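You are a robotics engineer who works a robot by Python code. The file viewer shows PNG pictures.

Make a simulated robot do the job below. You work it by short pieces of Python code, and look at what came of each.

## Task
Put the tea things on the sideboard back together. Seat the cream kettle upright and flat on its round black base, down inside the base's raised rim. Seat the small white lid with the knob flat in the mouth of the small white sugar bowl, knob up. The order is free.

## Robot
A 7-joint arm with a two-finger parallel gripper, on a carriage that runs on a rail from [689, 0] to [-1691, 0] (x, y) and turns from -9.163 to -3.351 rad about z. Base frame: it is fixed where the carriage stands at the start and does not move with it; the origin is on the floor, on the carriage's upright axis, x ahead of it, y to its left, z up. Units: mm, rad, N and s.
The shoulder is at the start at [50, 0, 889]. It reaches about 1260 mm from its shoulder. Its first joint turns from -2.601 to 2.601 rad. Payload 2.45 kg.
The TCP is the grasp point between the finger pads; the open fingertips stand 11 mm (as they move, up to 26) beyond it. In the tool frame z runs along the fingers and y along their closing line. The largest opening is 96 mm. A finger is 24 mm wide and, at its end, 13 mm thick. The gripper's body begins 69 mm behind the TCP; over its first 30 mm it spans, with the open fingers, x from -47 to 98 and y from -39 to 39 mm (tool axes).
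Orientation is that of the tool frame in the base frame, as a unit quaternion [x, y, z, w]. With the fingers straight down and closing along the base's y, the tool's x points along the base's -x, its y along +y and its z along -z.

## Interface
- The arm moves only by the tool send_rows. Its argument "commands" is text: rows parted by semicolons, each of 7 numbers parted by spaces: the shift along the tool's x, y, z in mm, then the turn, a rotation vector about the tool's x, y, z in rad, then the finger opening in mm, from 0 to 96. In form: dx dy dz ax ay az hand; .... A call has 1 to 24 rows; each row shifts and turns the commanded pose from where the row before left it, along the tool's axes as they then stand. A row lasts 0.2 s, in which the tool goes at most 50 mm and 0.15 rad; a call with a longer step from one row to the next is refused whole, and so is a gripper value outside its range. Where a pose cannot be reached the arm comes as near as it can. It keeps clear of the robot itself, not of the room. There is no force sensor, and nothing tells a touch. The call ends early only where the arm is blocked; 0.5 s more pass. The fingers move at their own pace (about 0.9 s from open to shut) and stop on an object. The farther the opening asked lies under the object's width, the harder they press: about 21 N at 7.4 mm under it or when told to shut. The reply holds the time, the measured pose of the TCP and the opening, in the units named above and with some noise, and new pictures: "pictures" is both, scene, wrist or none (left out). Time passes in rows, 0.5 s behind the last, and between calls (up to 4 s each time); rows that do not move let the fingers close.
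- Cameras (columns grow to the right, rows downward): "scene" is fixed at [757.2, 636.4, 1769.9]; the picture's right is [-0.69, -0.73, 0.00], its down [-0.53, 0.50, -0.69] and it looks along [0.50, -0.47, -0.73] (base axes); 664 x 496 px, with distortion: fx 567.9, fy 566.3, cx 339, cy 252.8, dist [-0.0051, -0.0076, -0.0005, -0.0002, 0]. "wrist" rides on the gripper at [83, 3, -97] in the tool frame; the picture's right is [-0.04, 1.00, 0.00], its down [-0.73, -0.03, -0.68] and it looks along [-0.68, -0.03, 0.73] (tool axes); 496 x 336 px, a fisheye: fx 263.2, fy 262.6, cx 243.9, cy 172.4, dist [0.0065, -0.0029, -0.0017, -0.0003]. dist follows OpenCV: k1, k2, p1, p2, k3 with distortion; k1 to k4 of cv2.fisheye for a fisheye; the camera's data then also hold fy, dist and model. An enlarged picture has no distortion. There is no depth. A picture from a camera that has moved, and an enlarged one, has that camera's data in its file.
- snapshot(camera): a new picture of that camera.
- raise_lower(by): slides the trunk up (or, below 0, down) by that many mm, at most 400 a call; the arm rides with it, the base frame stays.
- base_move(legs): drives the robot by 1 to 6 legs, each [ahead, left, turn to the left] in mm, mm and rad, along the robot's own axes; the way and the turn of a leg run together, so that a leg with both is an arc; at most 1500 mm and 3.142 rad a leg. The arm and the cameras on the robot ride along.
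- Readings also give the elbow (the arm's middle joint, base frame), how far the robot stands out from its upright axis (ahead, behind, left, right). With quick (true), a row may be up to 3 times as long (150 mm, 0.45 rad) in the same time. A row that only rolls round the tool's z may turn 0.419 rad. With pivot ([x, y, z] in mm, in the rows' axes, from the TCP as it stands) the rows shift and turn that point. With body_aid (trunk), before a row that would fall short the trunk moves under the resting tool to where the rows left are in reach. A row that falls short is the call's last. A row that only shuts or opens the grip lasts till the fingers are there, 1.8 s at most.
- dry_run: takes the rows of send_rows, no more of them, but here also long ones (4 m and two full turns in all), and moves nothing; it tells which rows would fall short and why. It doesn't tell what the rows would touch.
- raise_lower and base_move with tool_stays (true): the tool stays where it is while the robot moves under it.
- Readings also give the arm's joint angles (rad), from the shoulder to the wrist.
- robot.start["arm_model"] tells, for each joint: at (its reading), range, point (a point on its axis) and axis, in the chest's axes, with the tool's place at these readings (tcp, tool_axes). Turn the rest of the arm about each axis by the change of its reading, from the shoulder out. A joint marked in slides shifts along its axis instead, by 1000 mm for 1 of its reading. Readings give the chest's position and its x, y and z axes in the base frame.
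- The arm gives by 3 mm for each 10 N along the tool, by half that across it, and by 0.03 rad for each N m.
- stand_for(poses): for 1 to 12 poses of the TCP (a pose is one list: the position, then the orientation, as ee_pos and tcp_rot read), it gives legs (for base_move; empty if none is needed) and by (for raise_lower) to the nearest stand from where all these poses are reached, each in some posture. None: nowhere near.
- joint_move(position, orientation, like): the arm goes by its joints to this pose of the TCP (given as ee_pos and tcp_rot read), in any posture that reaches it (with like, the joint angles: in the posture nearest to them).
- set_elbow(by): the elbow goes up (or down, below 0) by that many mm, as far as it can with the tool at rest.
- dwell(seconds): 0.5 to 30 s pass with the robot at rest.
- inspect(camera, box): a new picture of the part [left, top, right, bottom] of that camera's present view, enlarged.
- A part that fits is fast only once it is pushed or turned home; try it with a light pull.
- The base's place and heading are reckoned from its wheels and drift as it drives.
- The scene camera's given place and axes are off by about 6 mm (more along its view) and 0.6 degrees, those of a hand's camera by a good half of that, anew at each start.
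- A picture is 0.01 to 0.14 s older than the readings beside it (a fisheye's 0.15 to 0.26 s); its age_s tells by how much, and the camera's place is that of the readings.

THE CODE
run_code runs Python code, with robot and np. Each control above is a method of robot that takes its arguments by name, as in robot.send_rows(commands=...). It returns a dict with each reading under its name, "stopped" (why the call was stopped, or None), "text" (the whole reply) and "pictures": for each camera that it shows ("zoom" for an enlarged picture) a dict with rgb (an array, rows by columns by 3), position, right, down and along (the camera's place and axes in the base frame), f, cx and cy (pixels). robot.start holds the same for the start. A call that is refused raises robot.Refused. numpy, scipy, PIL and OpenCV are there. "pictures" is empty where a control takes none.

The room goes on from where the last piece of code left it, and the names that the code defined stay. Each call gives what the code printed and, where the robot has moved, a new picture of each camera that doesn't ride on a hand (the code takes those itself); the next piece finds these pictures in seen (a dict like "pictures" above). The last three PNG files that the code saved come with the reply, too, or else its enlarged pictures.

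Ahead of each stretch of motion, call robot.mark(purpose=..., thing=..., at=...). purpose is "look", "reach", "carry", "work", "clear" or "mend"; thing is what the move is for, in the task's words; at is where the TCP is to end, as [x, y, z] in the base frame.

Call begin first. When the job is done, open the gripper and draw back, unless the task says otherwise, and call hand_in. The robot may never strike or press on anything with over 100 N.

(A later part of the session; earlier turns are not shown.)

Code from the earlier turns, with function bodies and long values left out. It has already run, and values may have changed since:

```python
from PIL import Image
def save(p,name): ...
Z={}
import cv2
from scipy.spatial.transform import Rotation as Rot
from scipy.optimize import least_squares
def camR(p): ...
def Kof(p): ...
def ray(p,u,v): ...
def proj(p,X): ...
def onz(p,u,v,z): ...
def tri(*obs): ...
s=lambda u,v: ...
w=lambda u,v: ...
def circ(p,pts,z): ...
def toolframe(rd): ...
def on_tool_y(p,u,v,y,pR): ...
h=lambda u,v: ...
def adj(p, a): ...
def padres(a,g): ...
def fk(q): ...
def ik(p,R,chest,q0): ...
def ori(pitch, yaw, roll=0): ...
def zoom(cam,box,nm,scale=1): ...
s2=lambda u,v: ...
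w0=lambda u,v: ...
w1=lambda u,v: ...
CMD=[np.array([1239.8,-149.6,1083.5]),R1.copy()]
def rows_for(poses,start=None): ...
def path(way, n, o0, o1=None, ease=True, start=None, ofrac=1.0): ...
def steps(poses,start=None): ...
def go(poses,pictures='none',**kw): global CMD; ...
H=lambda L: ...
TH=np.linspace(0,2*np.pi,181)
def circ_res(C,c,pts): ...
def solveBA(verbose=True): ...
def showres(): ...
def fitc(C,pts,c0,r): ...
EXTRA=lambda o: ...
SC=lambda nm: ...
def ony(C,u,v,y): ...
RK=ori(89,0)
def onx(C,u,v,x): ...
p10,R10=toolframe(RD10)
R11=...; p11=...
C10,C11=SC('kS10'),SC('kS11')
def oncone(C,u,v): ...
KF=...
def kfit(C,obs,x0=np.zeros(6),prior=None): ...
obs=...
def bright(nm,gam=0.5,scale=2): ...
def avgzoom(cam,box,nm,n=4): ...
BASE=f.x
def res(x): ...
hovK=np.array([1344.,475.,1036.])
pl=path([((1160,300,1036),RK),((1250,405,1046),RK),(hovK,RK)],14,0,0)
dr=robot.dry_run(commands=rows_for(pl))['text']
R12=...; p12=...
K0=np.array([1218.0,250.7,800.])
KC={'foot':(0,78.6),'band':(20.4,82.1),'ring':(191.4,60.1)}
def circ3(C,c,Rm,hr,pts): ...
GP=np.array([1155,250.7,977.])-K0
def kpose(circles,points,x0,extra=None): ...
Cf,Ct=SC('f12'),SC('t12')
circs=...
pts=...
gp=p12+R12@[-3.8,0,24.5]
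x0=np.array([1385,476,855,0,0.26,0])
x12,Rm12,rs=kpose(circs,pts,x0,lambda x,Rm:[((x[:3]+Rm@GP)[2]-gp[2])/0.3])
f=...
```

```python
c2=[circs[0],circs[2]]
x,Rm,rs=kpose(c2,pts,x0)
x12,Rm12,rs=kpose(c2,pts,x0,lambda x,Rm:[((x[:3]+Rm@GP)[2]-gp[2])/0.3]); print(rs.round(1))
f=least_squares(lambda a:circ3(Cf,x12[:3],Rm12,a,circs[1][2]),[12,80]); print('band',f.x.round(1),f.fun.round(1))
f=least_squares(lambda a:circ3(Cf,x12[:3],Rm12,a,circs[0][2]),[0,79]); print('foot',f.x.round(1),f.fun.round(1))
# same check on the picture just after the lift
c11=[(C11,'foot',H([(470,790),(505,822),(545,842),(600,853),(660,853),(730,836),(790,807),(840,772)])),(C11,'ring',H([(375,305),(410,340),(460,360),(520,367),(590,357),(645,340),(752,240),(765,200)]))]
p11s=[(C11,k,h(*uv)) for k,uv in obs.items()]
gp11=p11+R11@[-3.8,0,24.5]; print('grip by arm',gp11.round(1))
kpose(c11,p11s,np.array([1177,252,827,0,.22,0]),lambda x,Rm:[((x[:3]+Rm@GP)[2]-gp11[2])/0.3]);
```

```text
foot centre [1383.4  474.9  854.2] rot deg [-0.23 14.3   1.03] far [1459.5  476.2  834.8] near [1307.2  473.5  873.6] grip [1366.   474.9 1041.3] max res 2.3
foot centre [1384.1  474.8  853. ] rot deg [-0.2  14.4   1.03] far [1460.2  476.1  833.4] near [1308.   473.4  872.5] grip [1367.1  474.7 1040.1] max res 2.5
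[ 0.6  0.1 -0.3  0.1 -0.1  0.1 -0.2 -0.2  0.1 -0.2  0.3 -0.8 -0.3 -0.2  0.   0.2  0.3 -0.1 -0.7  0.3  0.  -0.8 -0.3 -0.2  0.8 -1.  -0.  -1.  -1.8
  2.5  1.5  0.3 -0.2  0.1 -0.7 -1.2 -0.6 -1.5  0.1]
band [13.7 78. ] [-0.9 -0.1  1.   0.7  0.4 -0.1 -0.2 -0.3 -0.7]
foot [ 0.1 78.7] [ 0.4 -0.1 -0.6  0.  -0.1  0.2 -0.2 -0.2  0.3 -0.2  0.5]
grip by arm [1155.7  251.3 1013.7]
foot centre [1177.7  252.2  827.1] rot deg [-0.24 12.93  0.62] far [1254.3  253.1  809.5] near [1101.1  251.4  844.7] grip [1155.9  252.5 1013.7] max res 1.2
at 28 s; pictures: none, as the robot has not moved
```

```python
def tool_for(far_des,tilt_change_deg,far_now,cmd):
    Rr=Rot.from_euler('y',tilt_change_deg,degrees=True).as_matrix()
    return np.array(far_des)+Rr@(cmd[0]-far_now),Rr@cmd[1]
far_now=x12[:3]+Rm12@[78.6,0,0]; cmd=[CMD[0].copy(),CMD[1].copy()]
yy=far_now[1]+1.5
seq=[((1466,yy,831),0),((1472.5,yy,825),0),((1475.5,yy,818),0),((1475.7,yy,812.5),-0.3),((1475.7,yy,810.5),-1.8),((1475.9,yy,810.5),-4.2),((1476.1,yy,810.5),-6.8),((1476.3,yy,810.5),-8.8),((1476.4,yy,810.5),-9.8)]
pl=[(*tool_for(f_,t,far_now,cmd),0) for f_,t in seq]
end=tool_for((1477.4,yy,811),-14.4,far_now,cmd)
print(steps(pl),pl[-1][0].round(1),end[0].round(1)); dr=robot.dry_run(commands=rows_for(pl+[(*end,0)]))['text']; print(dr)
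robot.mark(purpose='carry',thing='cream kettle, into its round black base',at=end[0].round().tolist())
if 'every row' in dr:
    RD13=go(pl); p13,R13=toolframe(RD13)
    zoom('wrist',[130,20,370,260],'h13',2)
    avgzoom('scene',[105,365,205,428],'f13'); bright('f13',0.6)
    avgzoom('scene',[86,266,186,341],'t13'); bright('t13',0.6)
```

```text
[10.434  0.045] [1327.4  476.5  990.3] [1314.5  476.5  978.3]
every row is in reach
stopped None | pos [1327.3  476.5  992.1] err [-0.1 -0.   1.8] rot err [ 0.0026 -0.0134  0.003 ] open 23.9 q [-0.578, 1.649, 0.204, 0.204, -1.758, -0.583, 1.686] chest [339.4, -1.0, 889.7]
at 30 s; pictures: scene, h13.png, f13.png, t13.png
```

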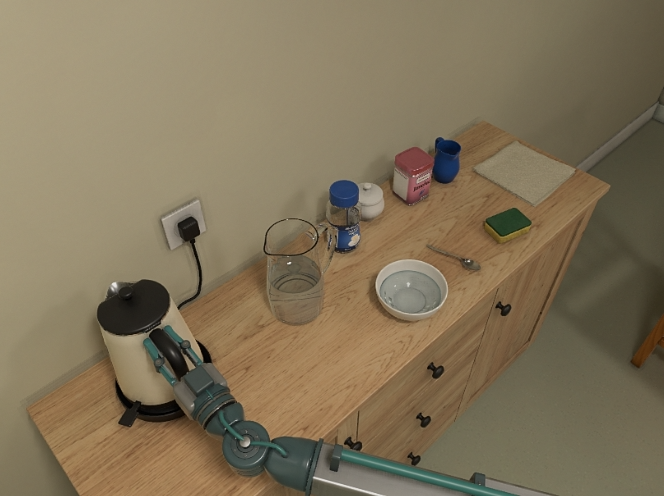

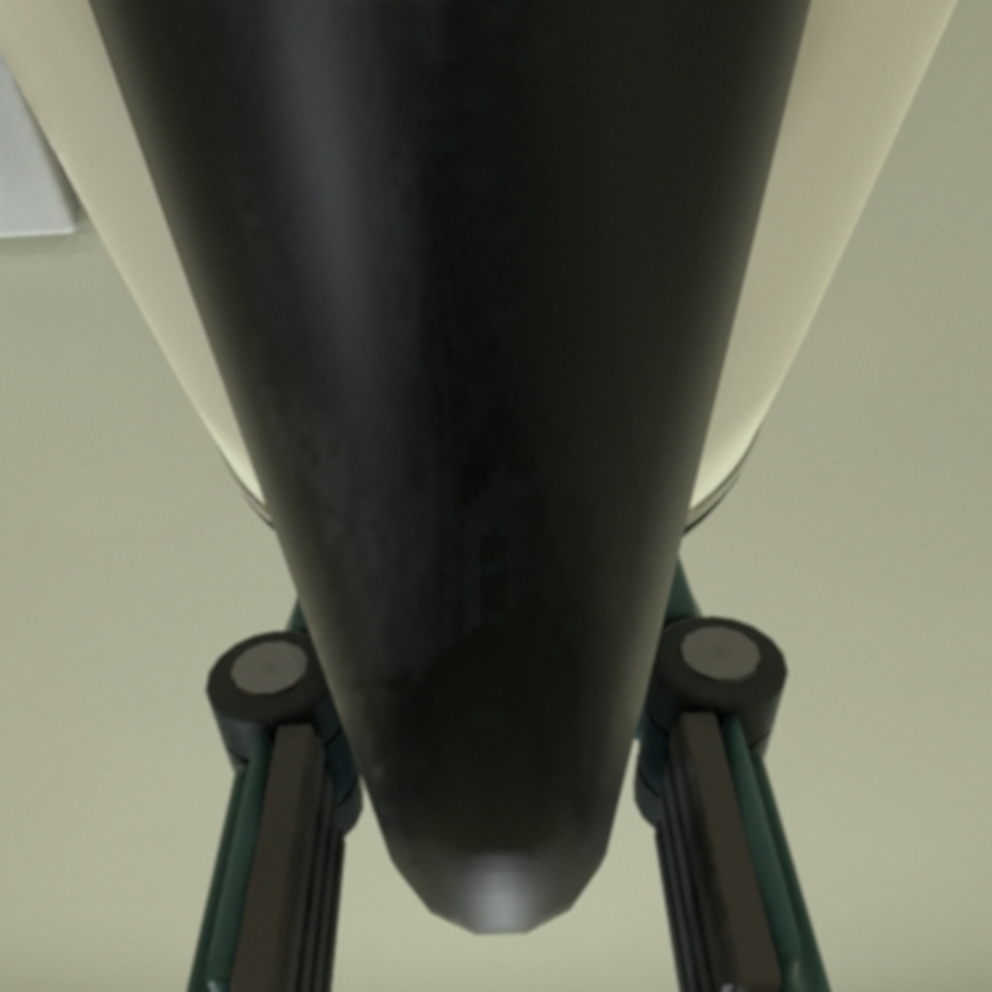

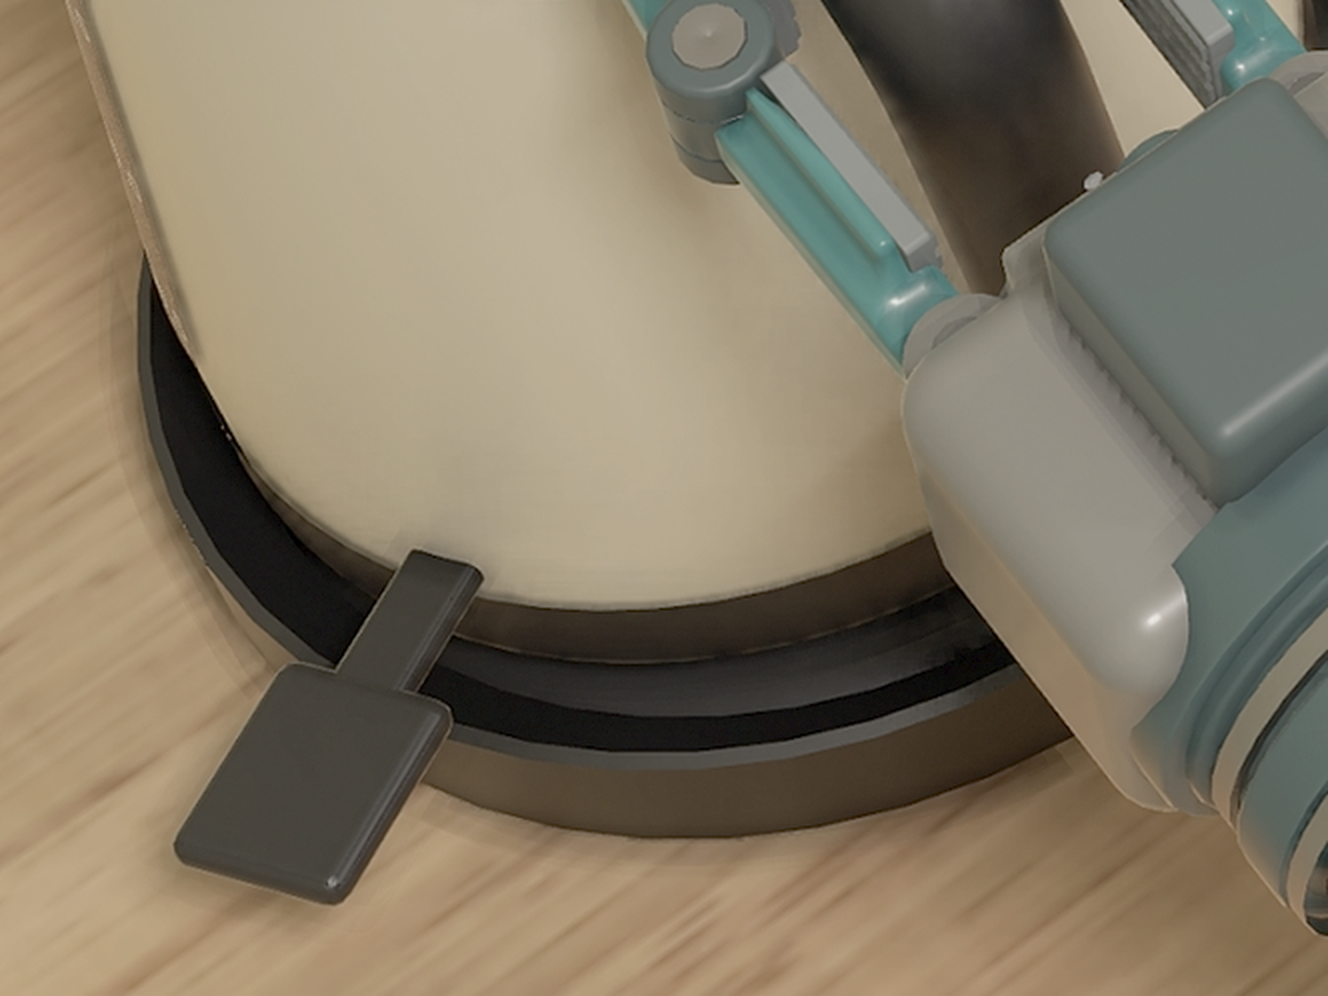

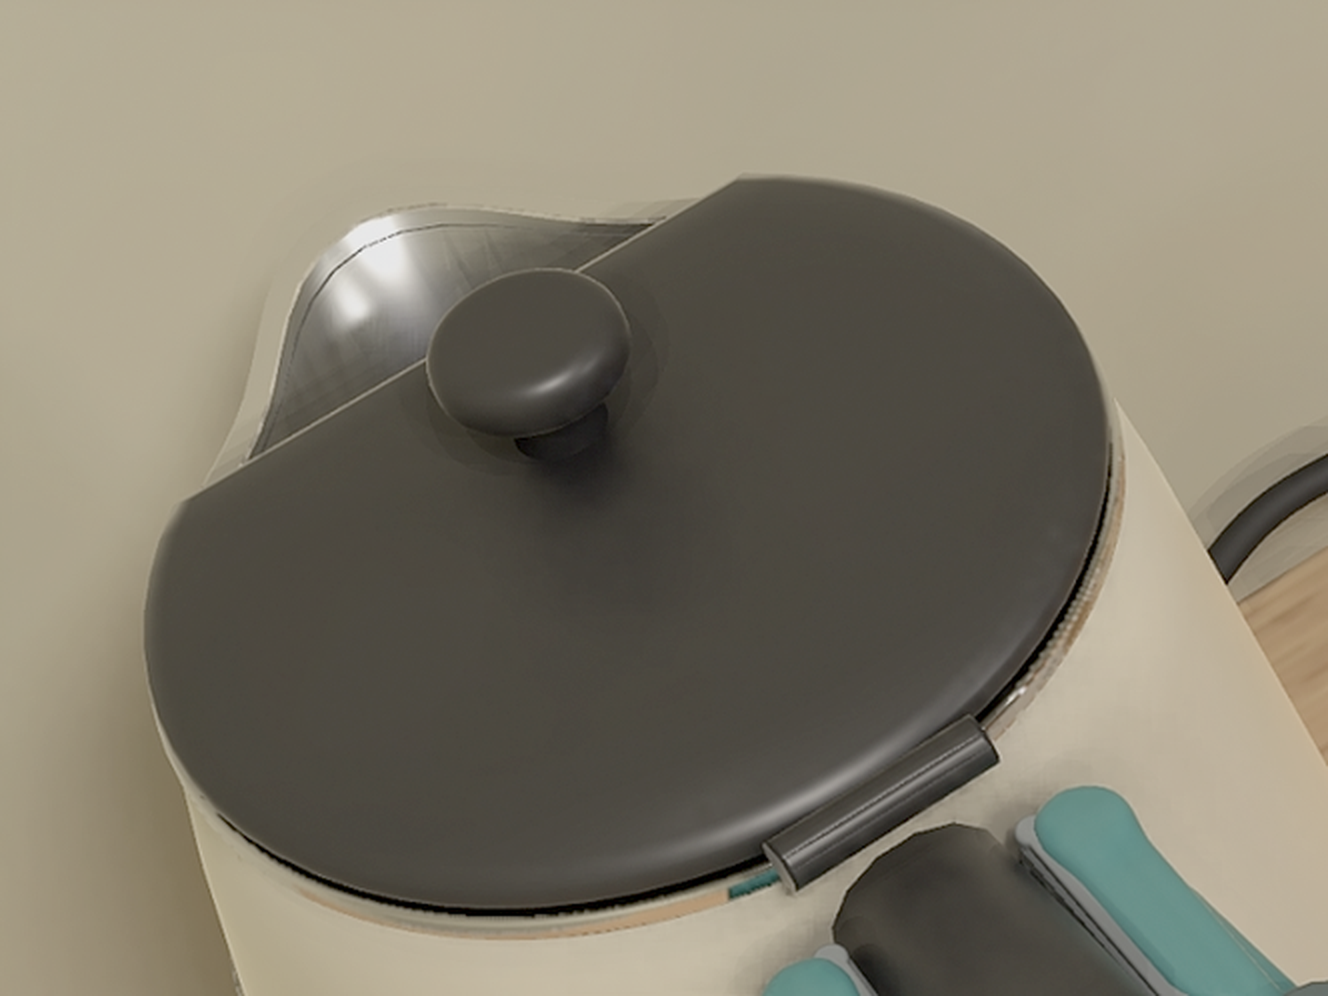

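```python
Cf,Ct=SC('f13'),SC('t13')
KC['band']=(13.7,78.0)
c13=[(Cf,'foot',H([(465,636),(520,652),(590,662),(660,663),(740,655),(820,637),(890,613),(948,586)])),
     (Ct,'ring',H([(215,840),(290,890),(380,925),(480,939),(580,935),(680,915),(760,892),(1020,715),(1070,640),(1108,560),(1125,470)]))]
p13s=[(Ct,'knob',h(528,352)),(Ct,'hn',h(780,868)),(Ct,'hf',h(986,738)),(Ct,'cn',h(187,500)),(Ct,'cf',h(740,178)),(Cf,'lr',h(413,550)),(Cf,'lt1',h(176,855)),(Cf,'lt2',h(342,900))]
gp=p13+R13@[-3.8,0,24.5]; print('grip by arm',gp.round(1))
x0=np.array([1399,476,816,0,0.05,0])
kpose(c13,p13s,x0)
x13,Rm13,rs=kpose(c13,p13s,x0,lambda x,Rm:[((x[:3]+Rm@GP)[2]-gp[2])/0.3]); print(rs.round(1))
for zf in (811,813): kpose(c13,p13s,x0,lambda x,Rm:[((x[:3]+Rm@[78.6,0,0])[2]-zf)/0.1])
def overlay(nm,C,items,name):
    im=cv2.resize(((Z[nm]['rgb']/255.)**0.5*255).astype(np.uint8),None,fx=2,fy=2,interpolation=cv2.INTER_CUBIC).copy()
    for c,Rm,hr,col in items:
        Q=proj(C,c+(Rm@np.c_[hr[1]*np.cos(TH),hr[1]*np.sin(TH),np.full_like(TH,hr[0])].T).T)*2+.5
        for q in Q: cv2.circle(im,(int(round(q[0])),int(round(q[1]))),1,col,-1)
    Image.fromarray(im).save(name)
bc=np.array([BASE[0],BASE[1],800]); I3=np.eye(3)
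overlay('f13',Cf,[(bc,I3,(13.5,79.3),(0,255,0)),(bc,I3,(19.8,90.2),(0,255,255)),(x13[:3],Rm13,KC['foot'],(255,0,0))],'ov13.png')
```

```text
grip by arm [1350.8  476.6  999.9]
foot centre [1403.3  476.9  819.7] rot deg [-0.31  3.08  0.38] far [1481.7  477.4  815.5] near [1324.8  476.4  823.9] grip [1349.9  477.5  999.8] max res 1.5
foot centre [1403.2  476.9  819.8] rot deg [-0.31  3.07  0.38] far [1481.7  477.4  815.6] near [1324.7  476.4  824. ] grip [1349.8  477.5  999.9] max res 1.5
[-0.5  0.1  0.3  0.3  0.4  0.3  0.1 -0.4  0.5 -0.9 -0.4 -0.2 -0.1 -0.2  1.   0.7 -0.9 -0.8 -0.1  0.  -0.2  0.4 -0.8 -0.9 -0.7 -1.2  1.5  1.   0.
  0.6  0.5 -0.5 -0.5 -0.4  0.  -0. ]
foot centre [1405.7  476.6  815.5] rot deg [-0.19  3.28  0.4 ] far [1484.2  477.1  811. ] near [1327.2  476.1  820. ] grip [1352.9  476.8  995.8] max res 2.1
foot centre [1404.6  476.7  817.4] rot deg [-0.25  3.19  0.39] far [1483.1  477.3  813. ] near [1326.1  476.2  821.8] grip [1351.6  477.1  997.6] max res 1.8
at 30 s; pictures: ov13.png
```

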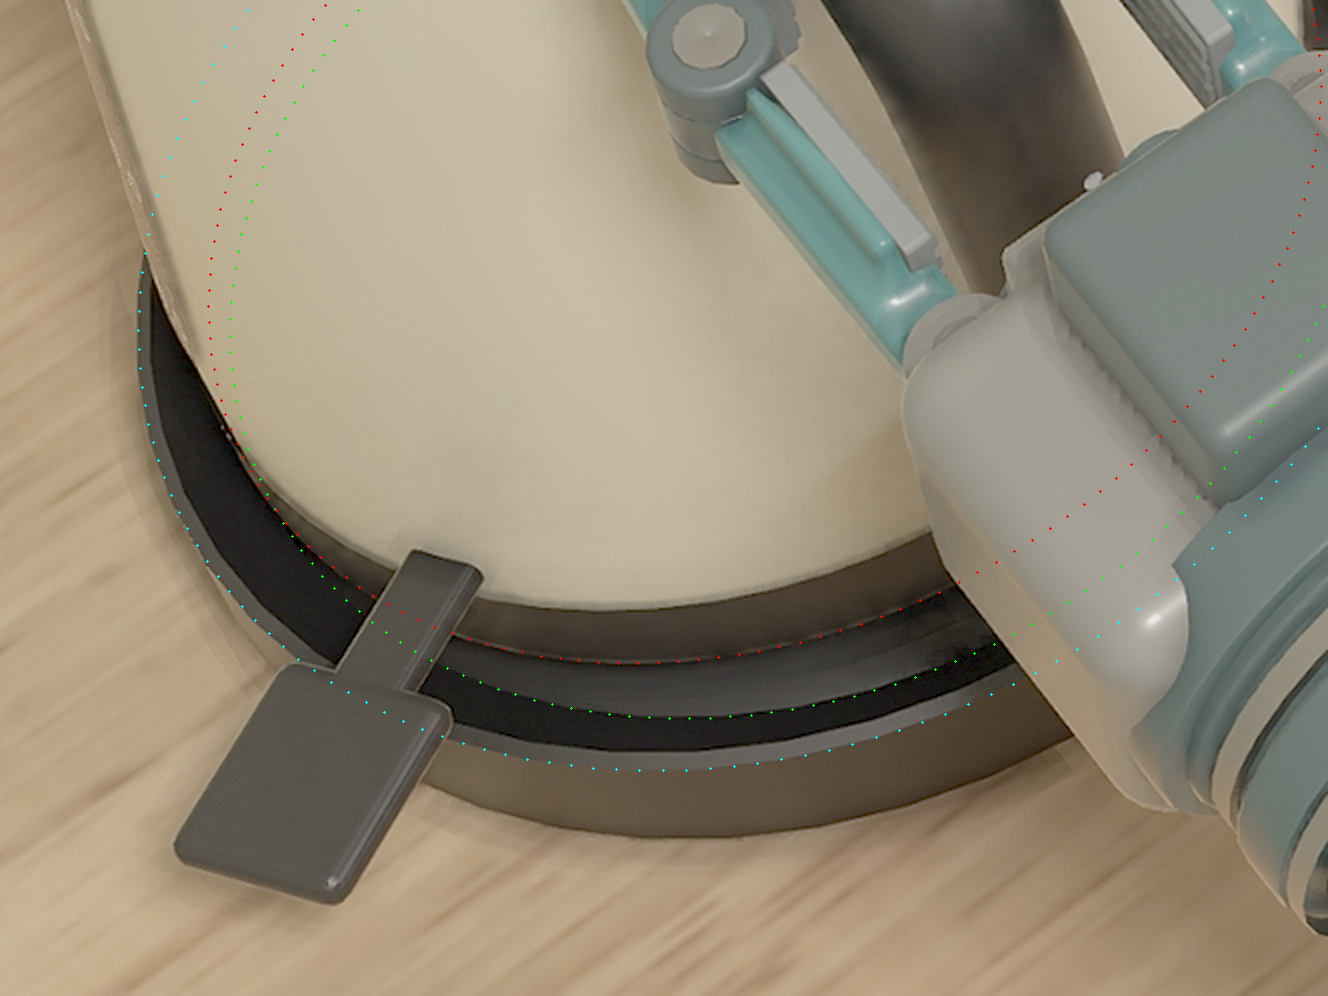

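```python
far_now=x13[:3]+Rm13@[78.6,0,0]; act=[p13.copy(),Rot.from_euler('y',-0.0134).as_matrix()@CMD[1]]
act[0]=CMD[0]+[0,0,1.8]
yy=far_now[1]-1.0
seq=[((1479.5,yy+.4,813.5),0.2),((1477.3,yy,811.8),-0.5),((1476.9,yy,811.2),-1.6),((1476.9,yy,811.2),-2.6),((1476.9,yy,811.0),-3.1)]
pl=[(*tool_for(f_,t,far_now,act),0) for f_,t in seq]
print(steps(pl),[p.round(1).tolist() for p,R,o in pl])
robot.mark(purpose='carry',thing='cream kettle, into its round black base',at=pl[-1][0].round().tolist())
RD14=go(pl); p14,R14=toolframe(RD14)
avgzoom('scene',[105,365,205,428],'f14'); bright('f14',0.6)
avgzoom('scene',[86,270,186,345],'t14'); bright('t14',0.6)
avgzoom('scene',[170,325,230,385],'r14'); bright('r14',0.6)
```

```text
[5.656 0.019] [[1325.9, 475.9, 990.6], [1321.5, 475.5, 987.0], [1317.8, 475.5, 983.4], [1314.8, 475.5, 980.6], [1313.3, 475.5, 979.0]]
stopped None | pos [1315.   474.6  984.2] err [ 1.7 -0.9  5.2] rot err [ 0.0003 -0.0127 -0.0028] open 23.9 q [-0.583, 1.623, 0.199, 0.199, -1.906, -0.609, 1.82] chest [339.3, -1.2, 889.9]
at 31 s; pictures: scene, f14.png, t14.png, r14.png
```

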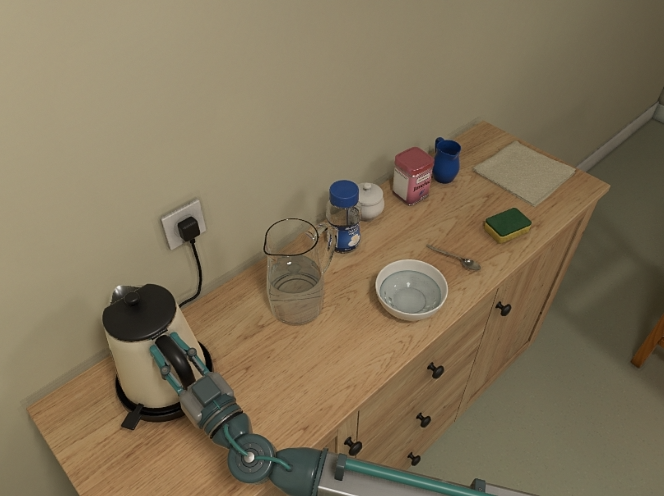

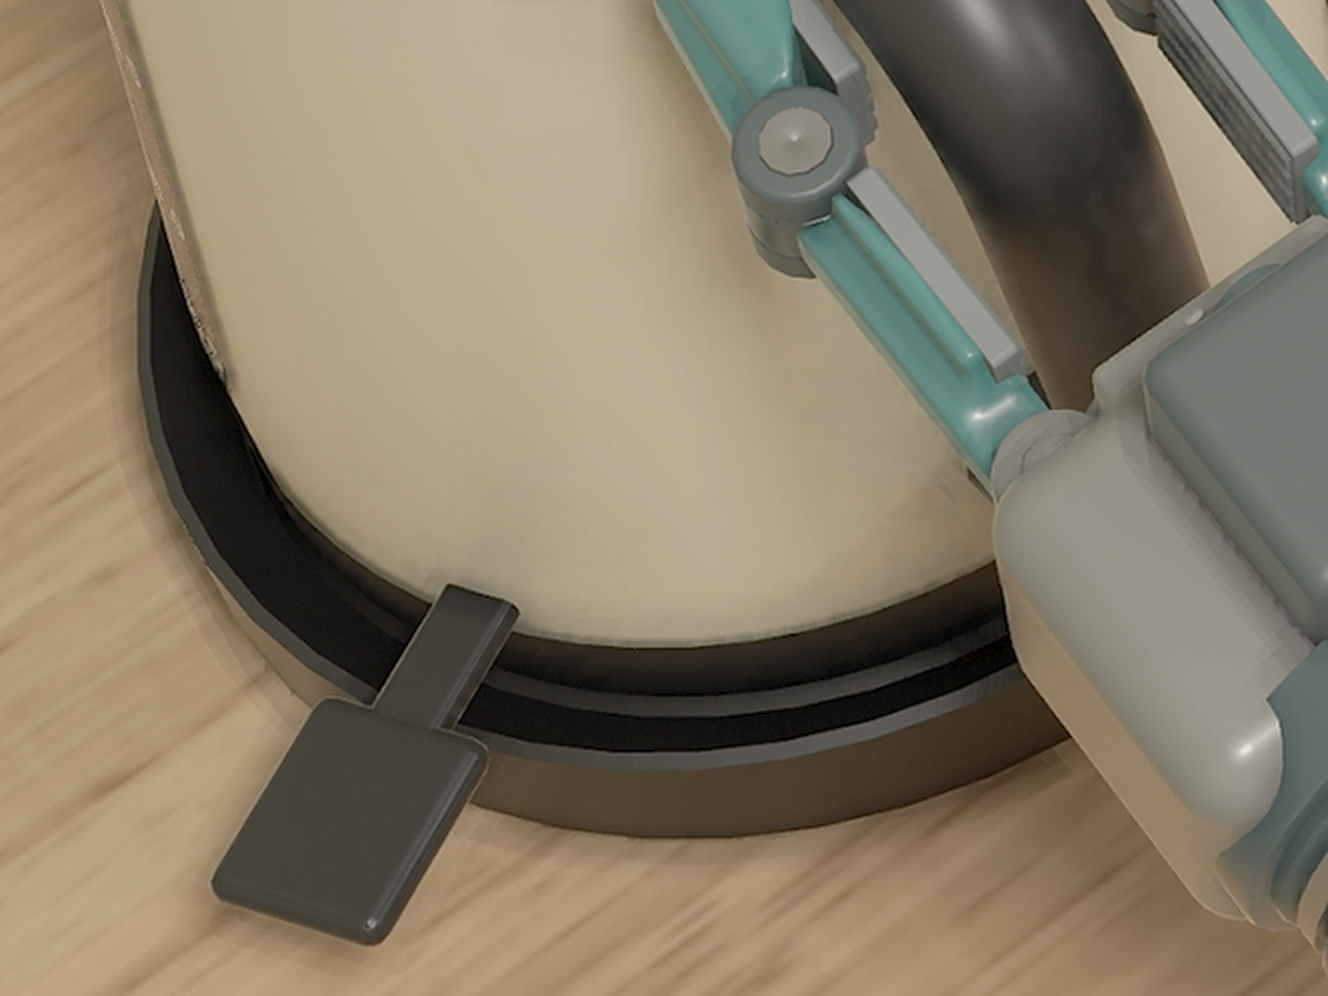

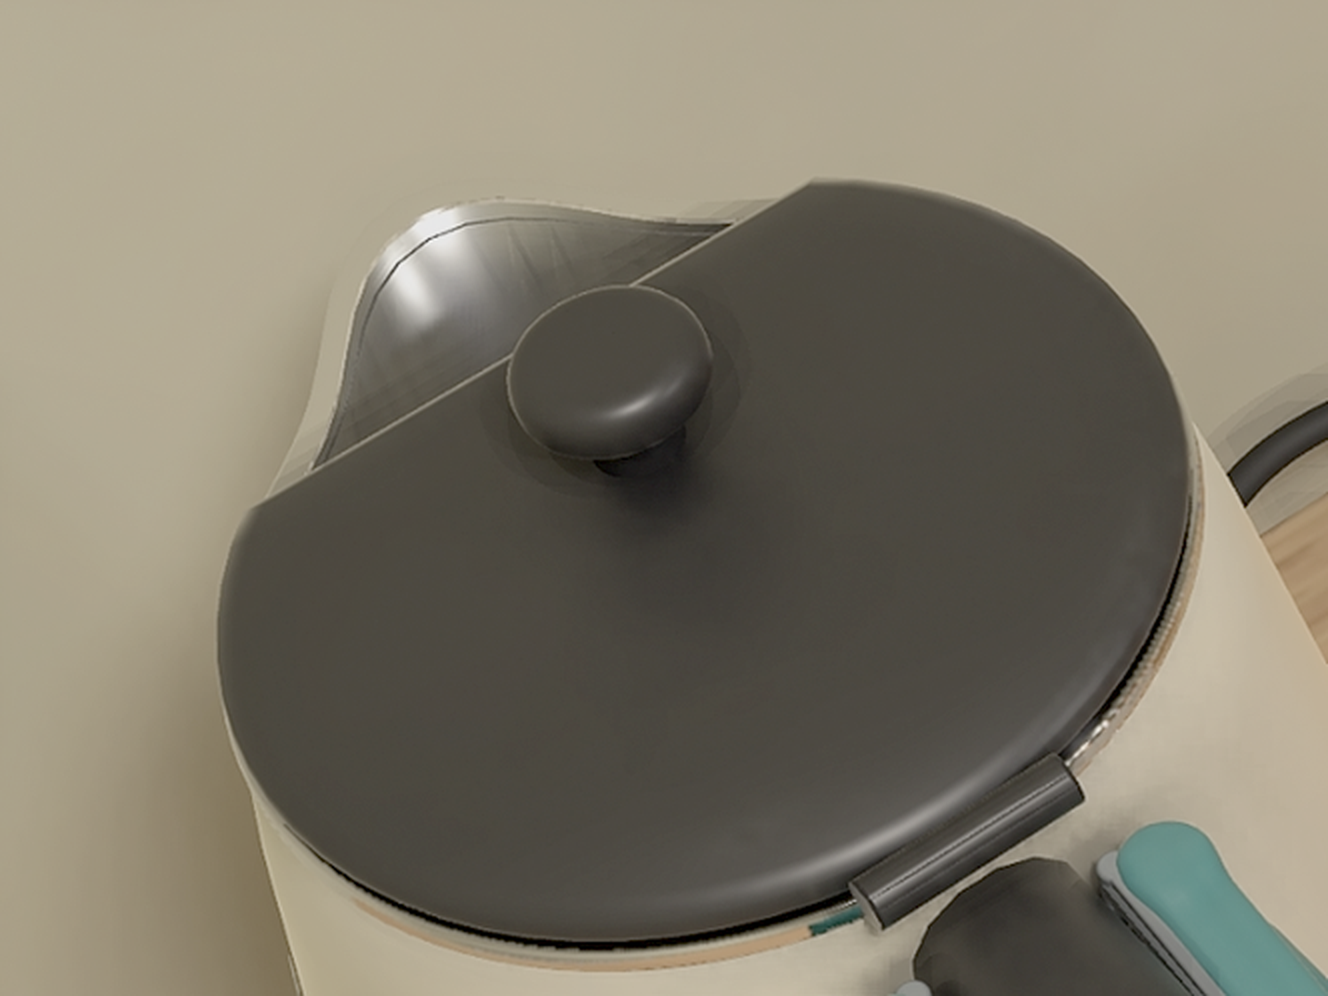

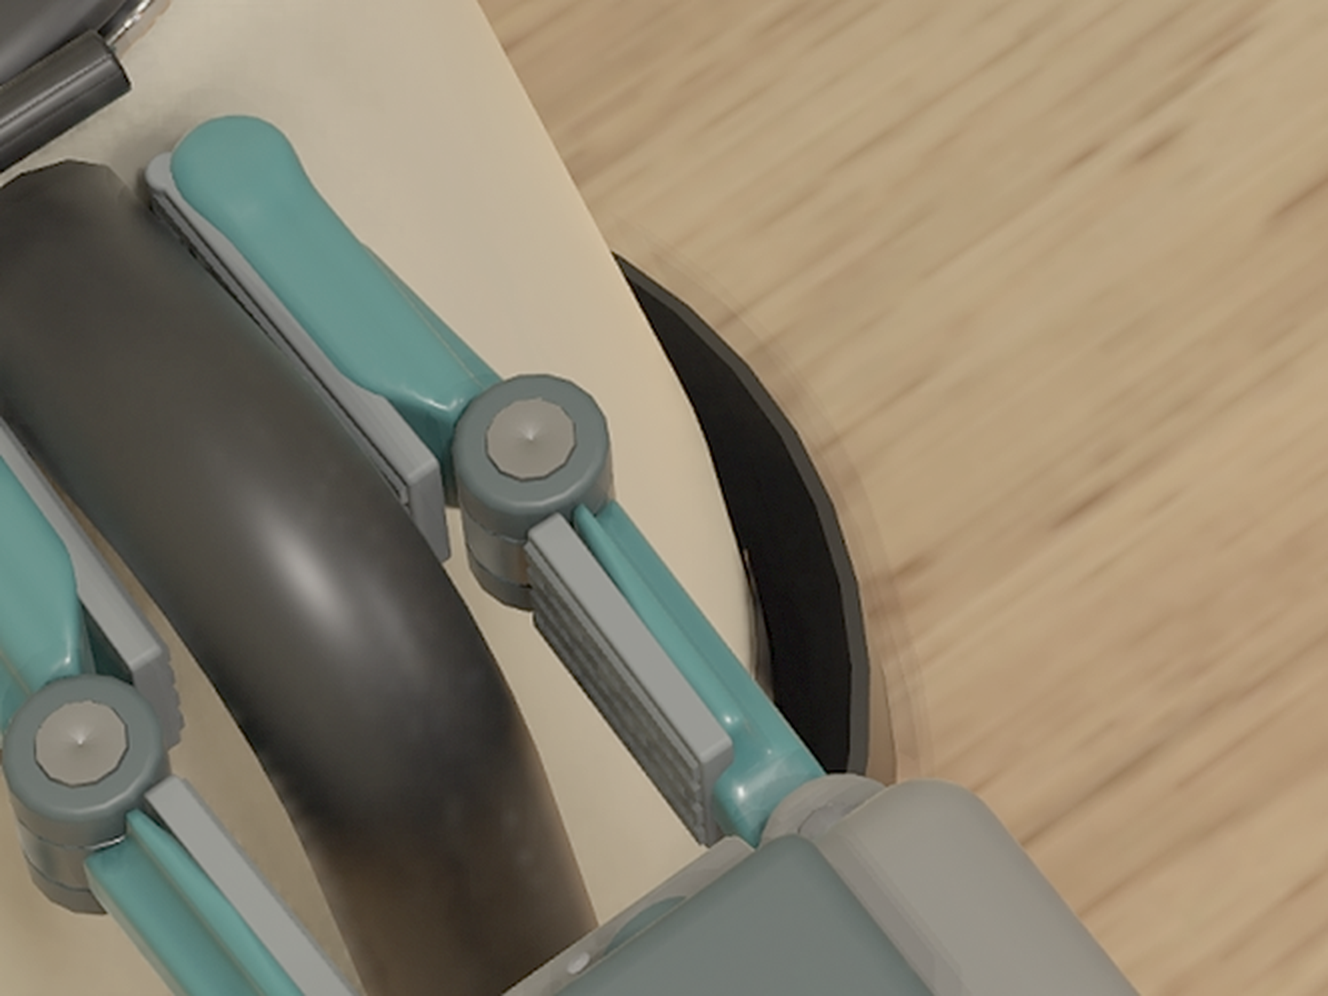

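```python
Cf,Ct=SC('f14'),SC('t14')
c14=[(Cf,'foot',H([(500,667),(560,684),(630,694),(700,696),(770,689),(850,671),(930,642),(998,607)])),
     (Ct,'ring',H([(285,852),(360,910),(450,950),(550,969),(650,969),(750,952),(840,925),(1105,750),(1155,675),(1190,590),(1203,500)]))]
p14s=[(Ct,'knob',h(610,372)),(Ct,'hn',h(866,908)),(Ct,'hf',h(1072,775)),(Ct,'cn',h(250,511)),(Ct,'cf',h(812,183)),(Cf,'lr',h(448,585)),(Cf,'lt1',h(213,890)),(Cf,'lt2',h(380,941))]
gp=p14+R14@[-3.8,0,24.5]; print('grip by arm',gp.round(1))
kpose(c14,p14s,x0)
x14,Rm14,rs=kpose(c14,p14s,x0,lambda x,Rm:[((x[:3]+Rm@GP)[2]-gp[2])/0.3]); print(rs.round(1))
for zf in (812,814,816): kpose(c14,p14s,x0,lambda x,Rm:[(x[2]-zf)/0.1])
it=[(bc,I3,(13.5,79.3),(0,255,0)),(bc,I3,(19.8,90.2),(0,255,255)),(x14[:3],Rm14,KC['foot'],(255,0,0))]
overlay('f14',Cf,it,'ov14.png'); overlay('r14',SC('r14'),it,'ov14r.png')
avgzoom('scene',[135,395,185,425],'n14',8); bright('n14',0.4)
```

```text
grip by arm [1338.   474.5  993.6]
foot centre [1402.1  476.1  814.2] rot deg [ 0.11 -0.11  0.59] far [1480.7  476.9  814.3] near [1323.5  475.3  814. ] grip [1338.7  475.1  991. ] max res 1.3
foot centre [1400.5  476.2  816.8] rot deg [ 0.03 -0.21  0.56] far [1479.1  477.   817.1] near [1321.9  475.5  816.5] grip [1336.9  475.5  993.5] max res 1.5
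[-0.5  0.1  0.4  0.8  0.7  0.4 -0.4 -1.5  0.2 -0.5 -0.2 -0.1 -0.2 -0.6 -0.4  1.2  0.2 -0.5 -0.6 -0.2 -0.5  0.9 -1.1 -0.6 -0.7 -0.6  0.4  0.3 -0.6
  0.   0.4 -0.8 -0.  -0.3  0.3 -0.1]
foot centre [1403.3  475.9  812. ] rot deg [ 0.17 -0.03  0.6 ] far [1481.9  476.7  812. ] near [1324.7  475.1  812. ] grip [1340.3  474.7  989. ] max res 1.2
foot centre [1402.2  476.1  814. ] rot deg [ 0.12 -0.11  0.59] far [1480.8  476.9  814.1] near [1323.6  475.3  813.9] grip [1338.8  475.1  990.9] max res 1.3
foot centre [1401.   476.2  816. ] rot deg [ 0.06 -0.19  0.57] far [1479.6  477.   816.3] near [1322.4  475.4  815.7] grip [1337.4  475.4  992.8] max res 1.4
at 31 s; pictures: ov14.png, ov14r.png, n14.png
```

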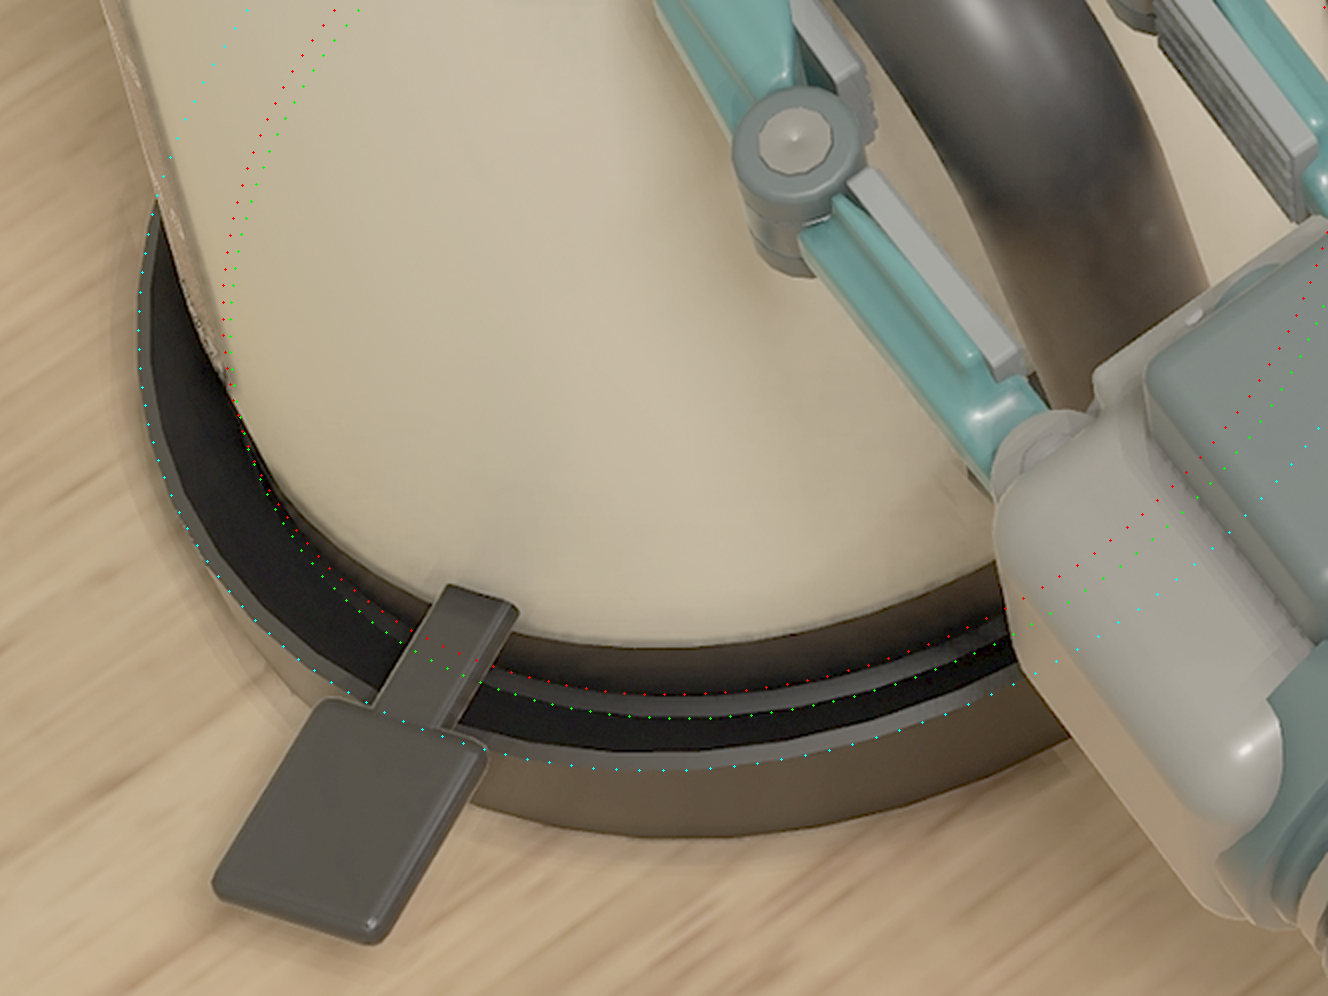

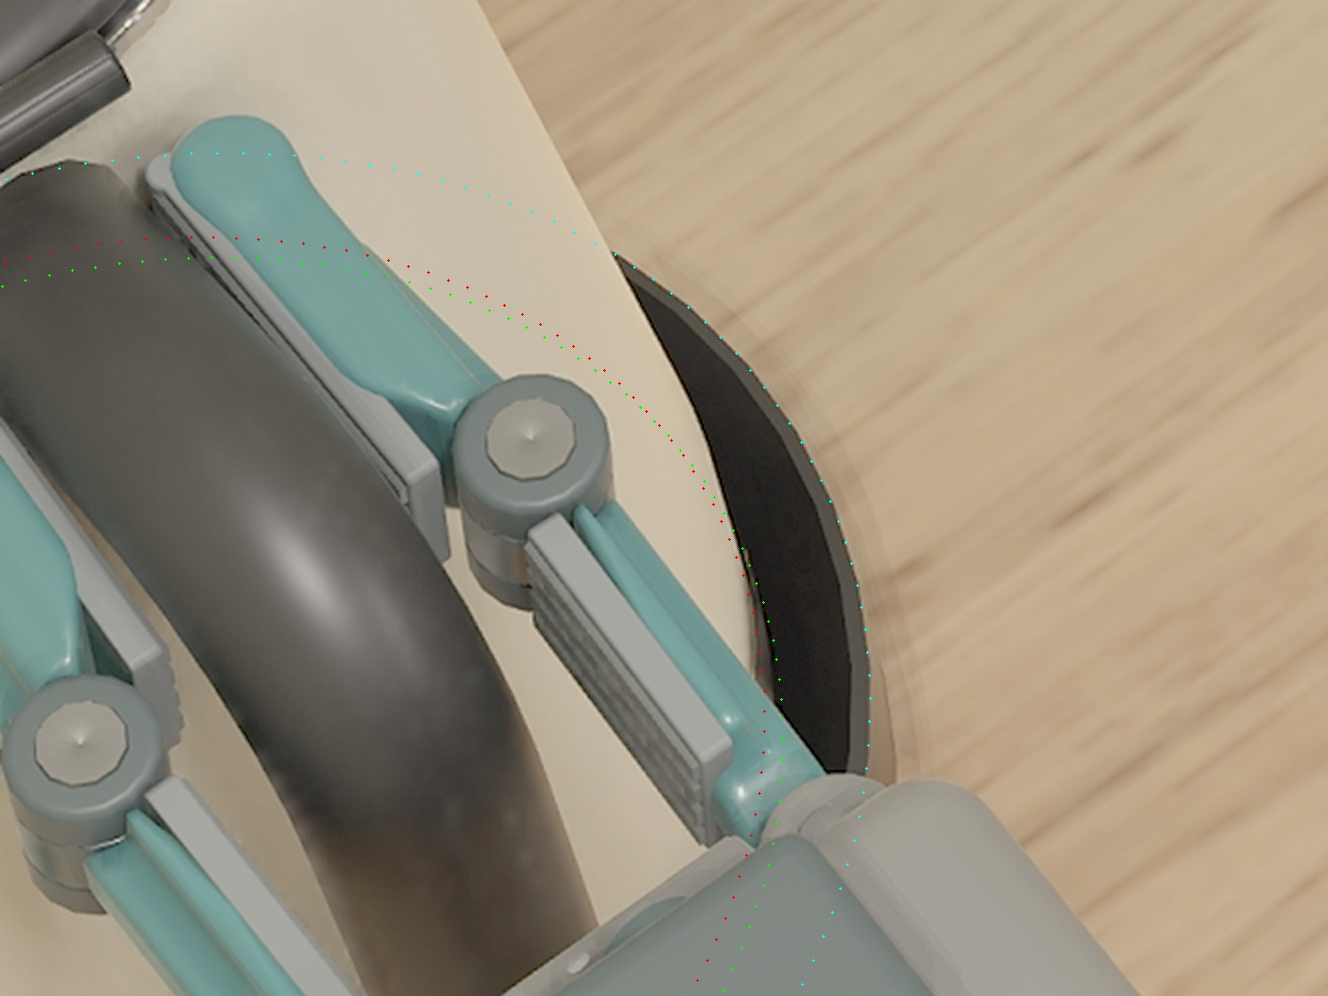

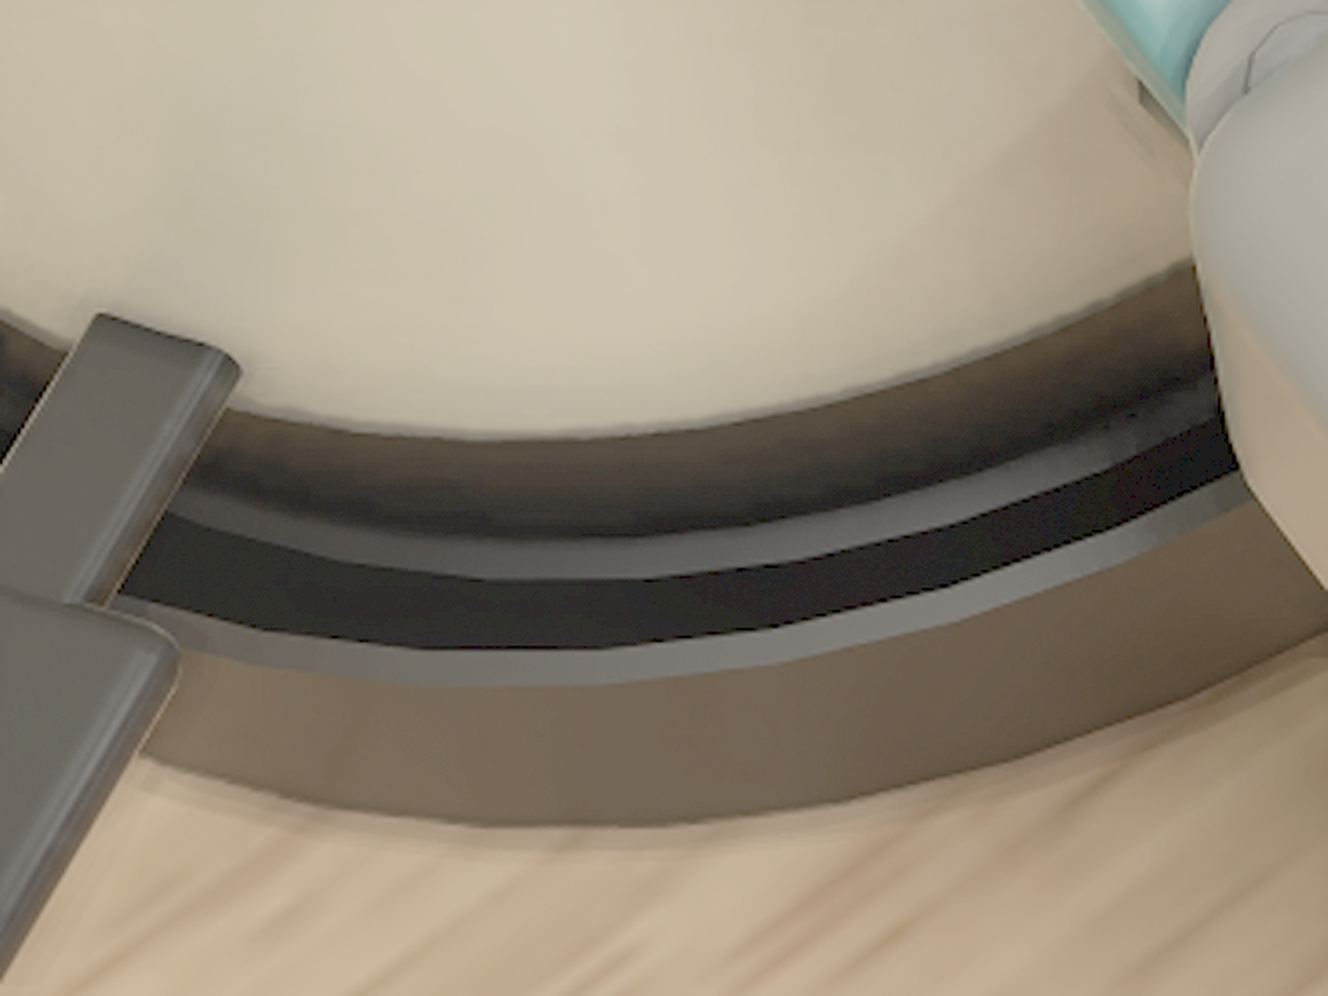

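```python
Rn=CMD[1].copy(); c=CMD[0]+[0.5,0,3.5]
endp=np.array([1150,460,1000.])
robot.mark(purpose='clear',thing='cream kettle',at=endp.tolist())
pl=[(c,Rn,0),(c,Rn,56)]+path([((1255,475,986),Rn),(endp,ori(95,0))],7,56,96,start=(c,Rn))
print(steps(pl)); dr=robot.dry_run(commands=rows_for(pl))['text']; print(dr)
if 'every row' in dr:
    RD15=go(pl); p15,R15=toolframe(RD15)
    avgzoom('scene',[105,350,225,428],'f15'); bright('f15',0.6)
    avgzoom('scene',[86,270,186,345],'t15'); bright('t15',0.6)
    zoom('wrist',[170,0,330,120],'h15',2)
```

```text
[32.685  0.041]
every row is in reach
stopped None | pos [1148.9  461.3 1001.2] err [-1.1  1.3  1.2] rot err [ 0.0029  0.001  -0.0027] open 96.0 q [-0.7, 1.7, 0.129, 0.129, -1.55, -0.702, 1.475] chest [339.2, -1.1, 889.6]
at 35 s; pictures: scene, f15.png, t15.png, h15.png
```

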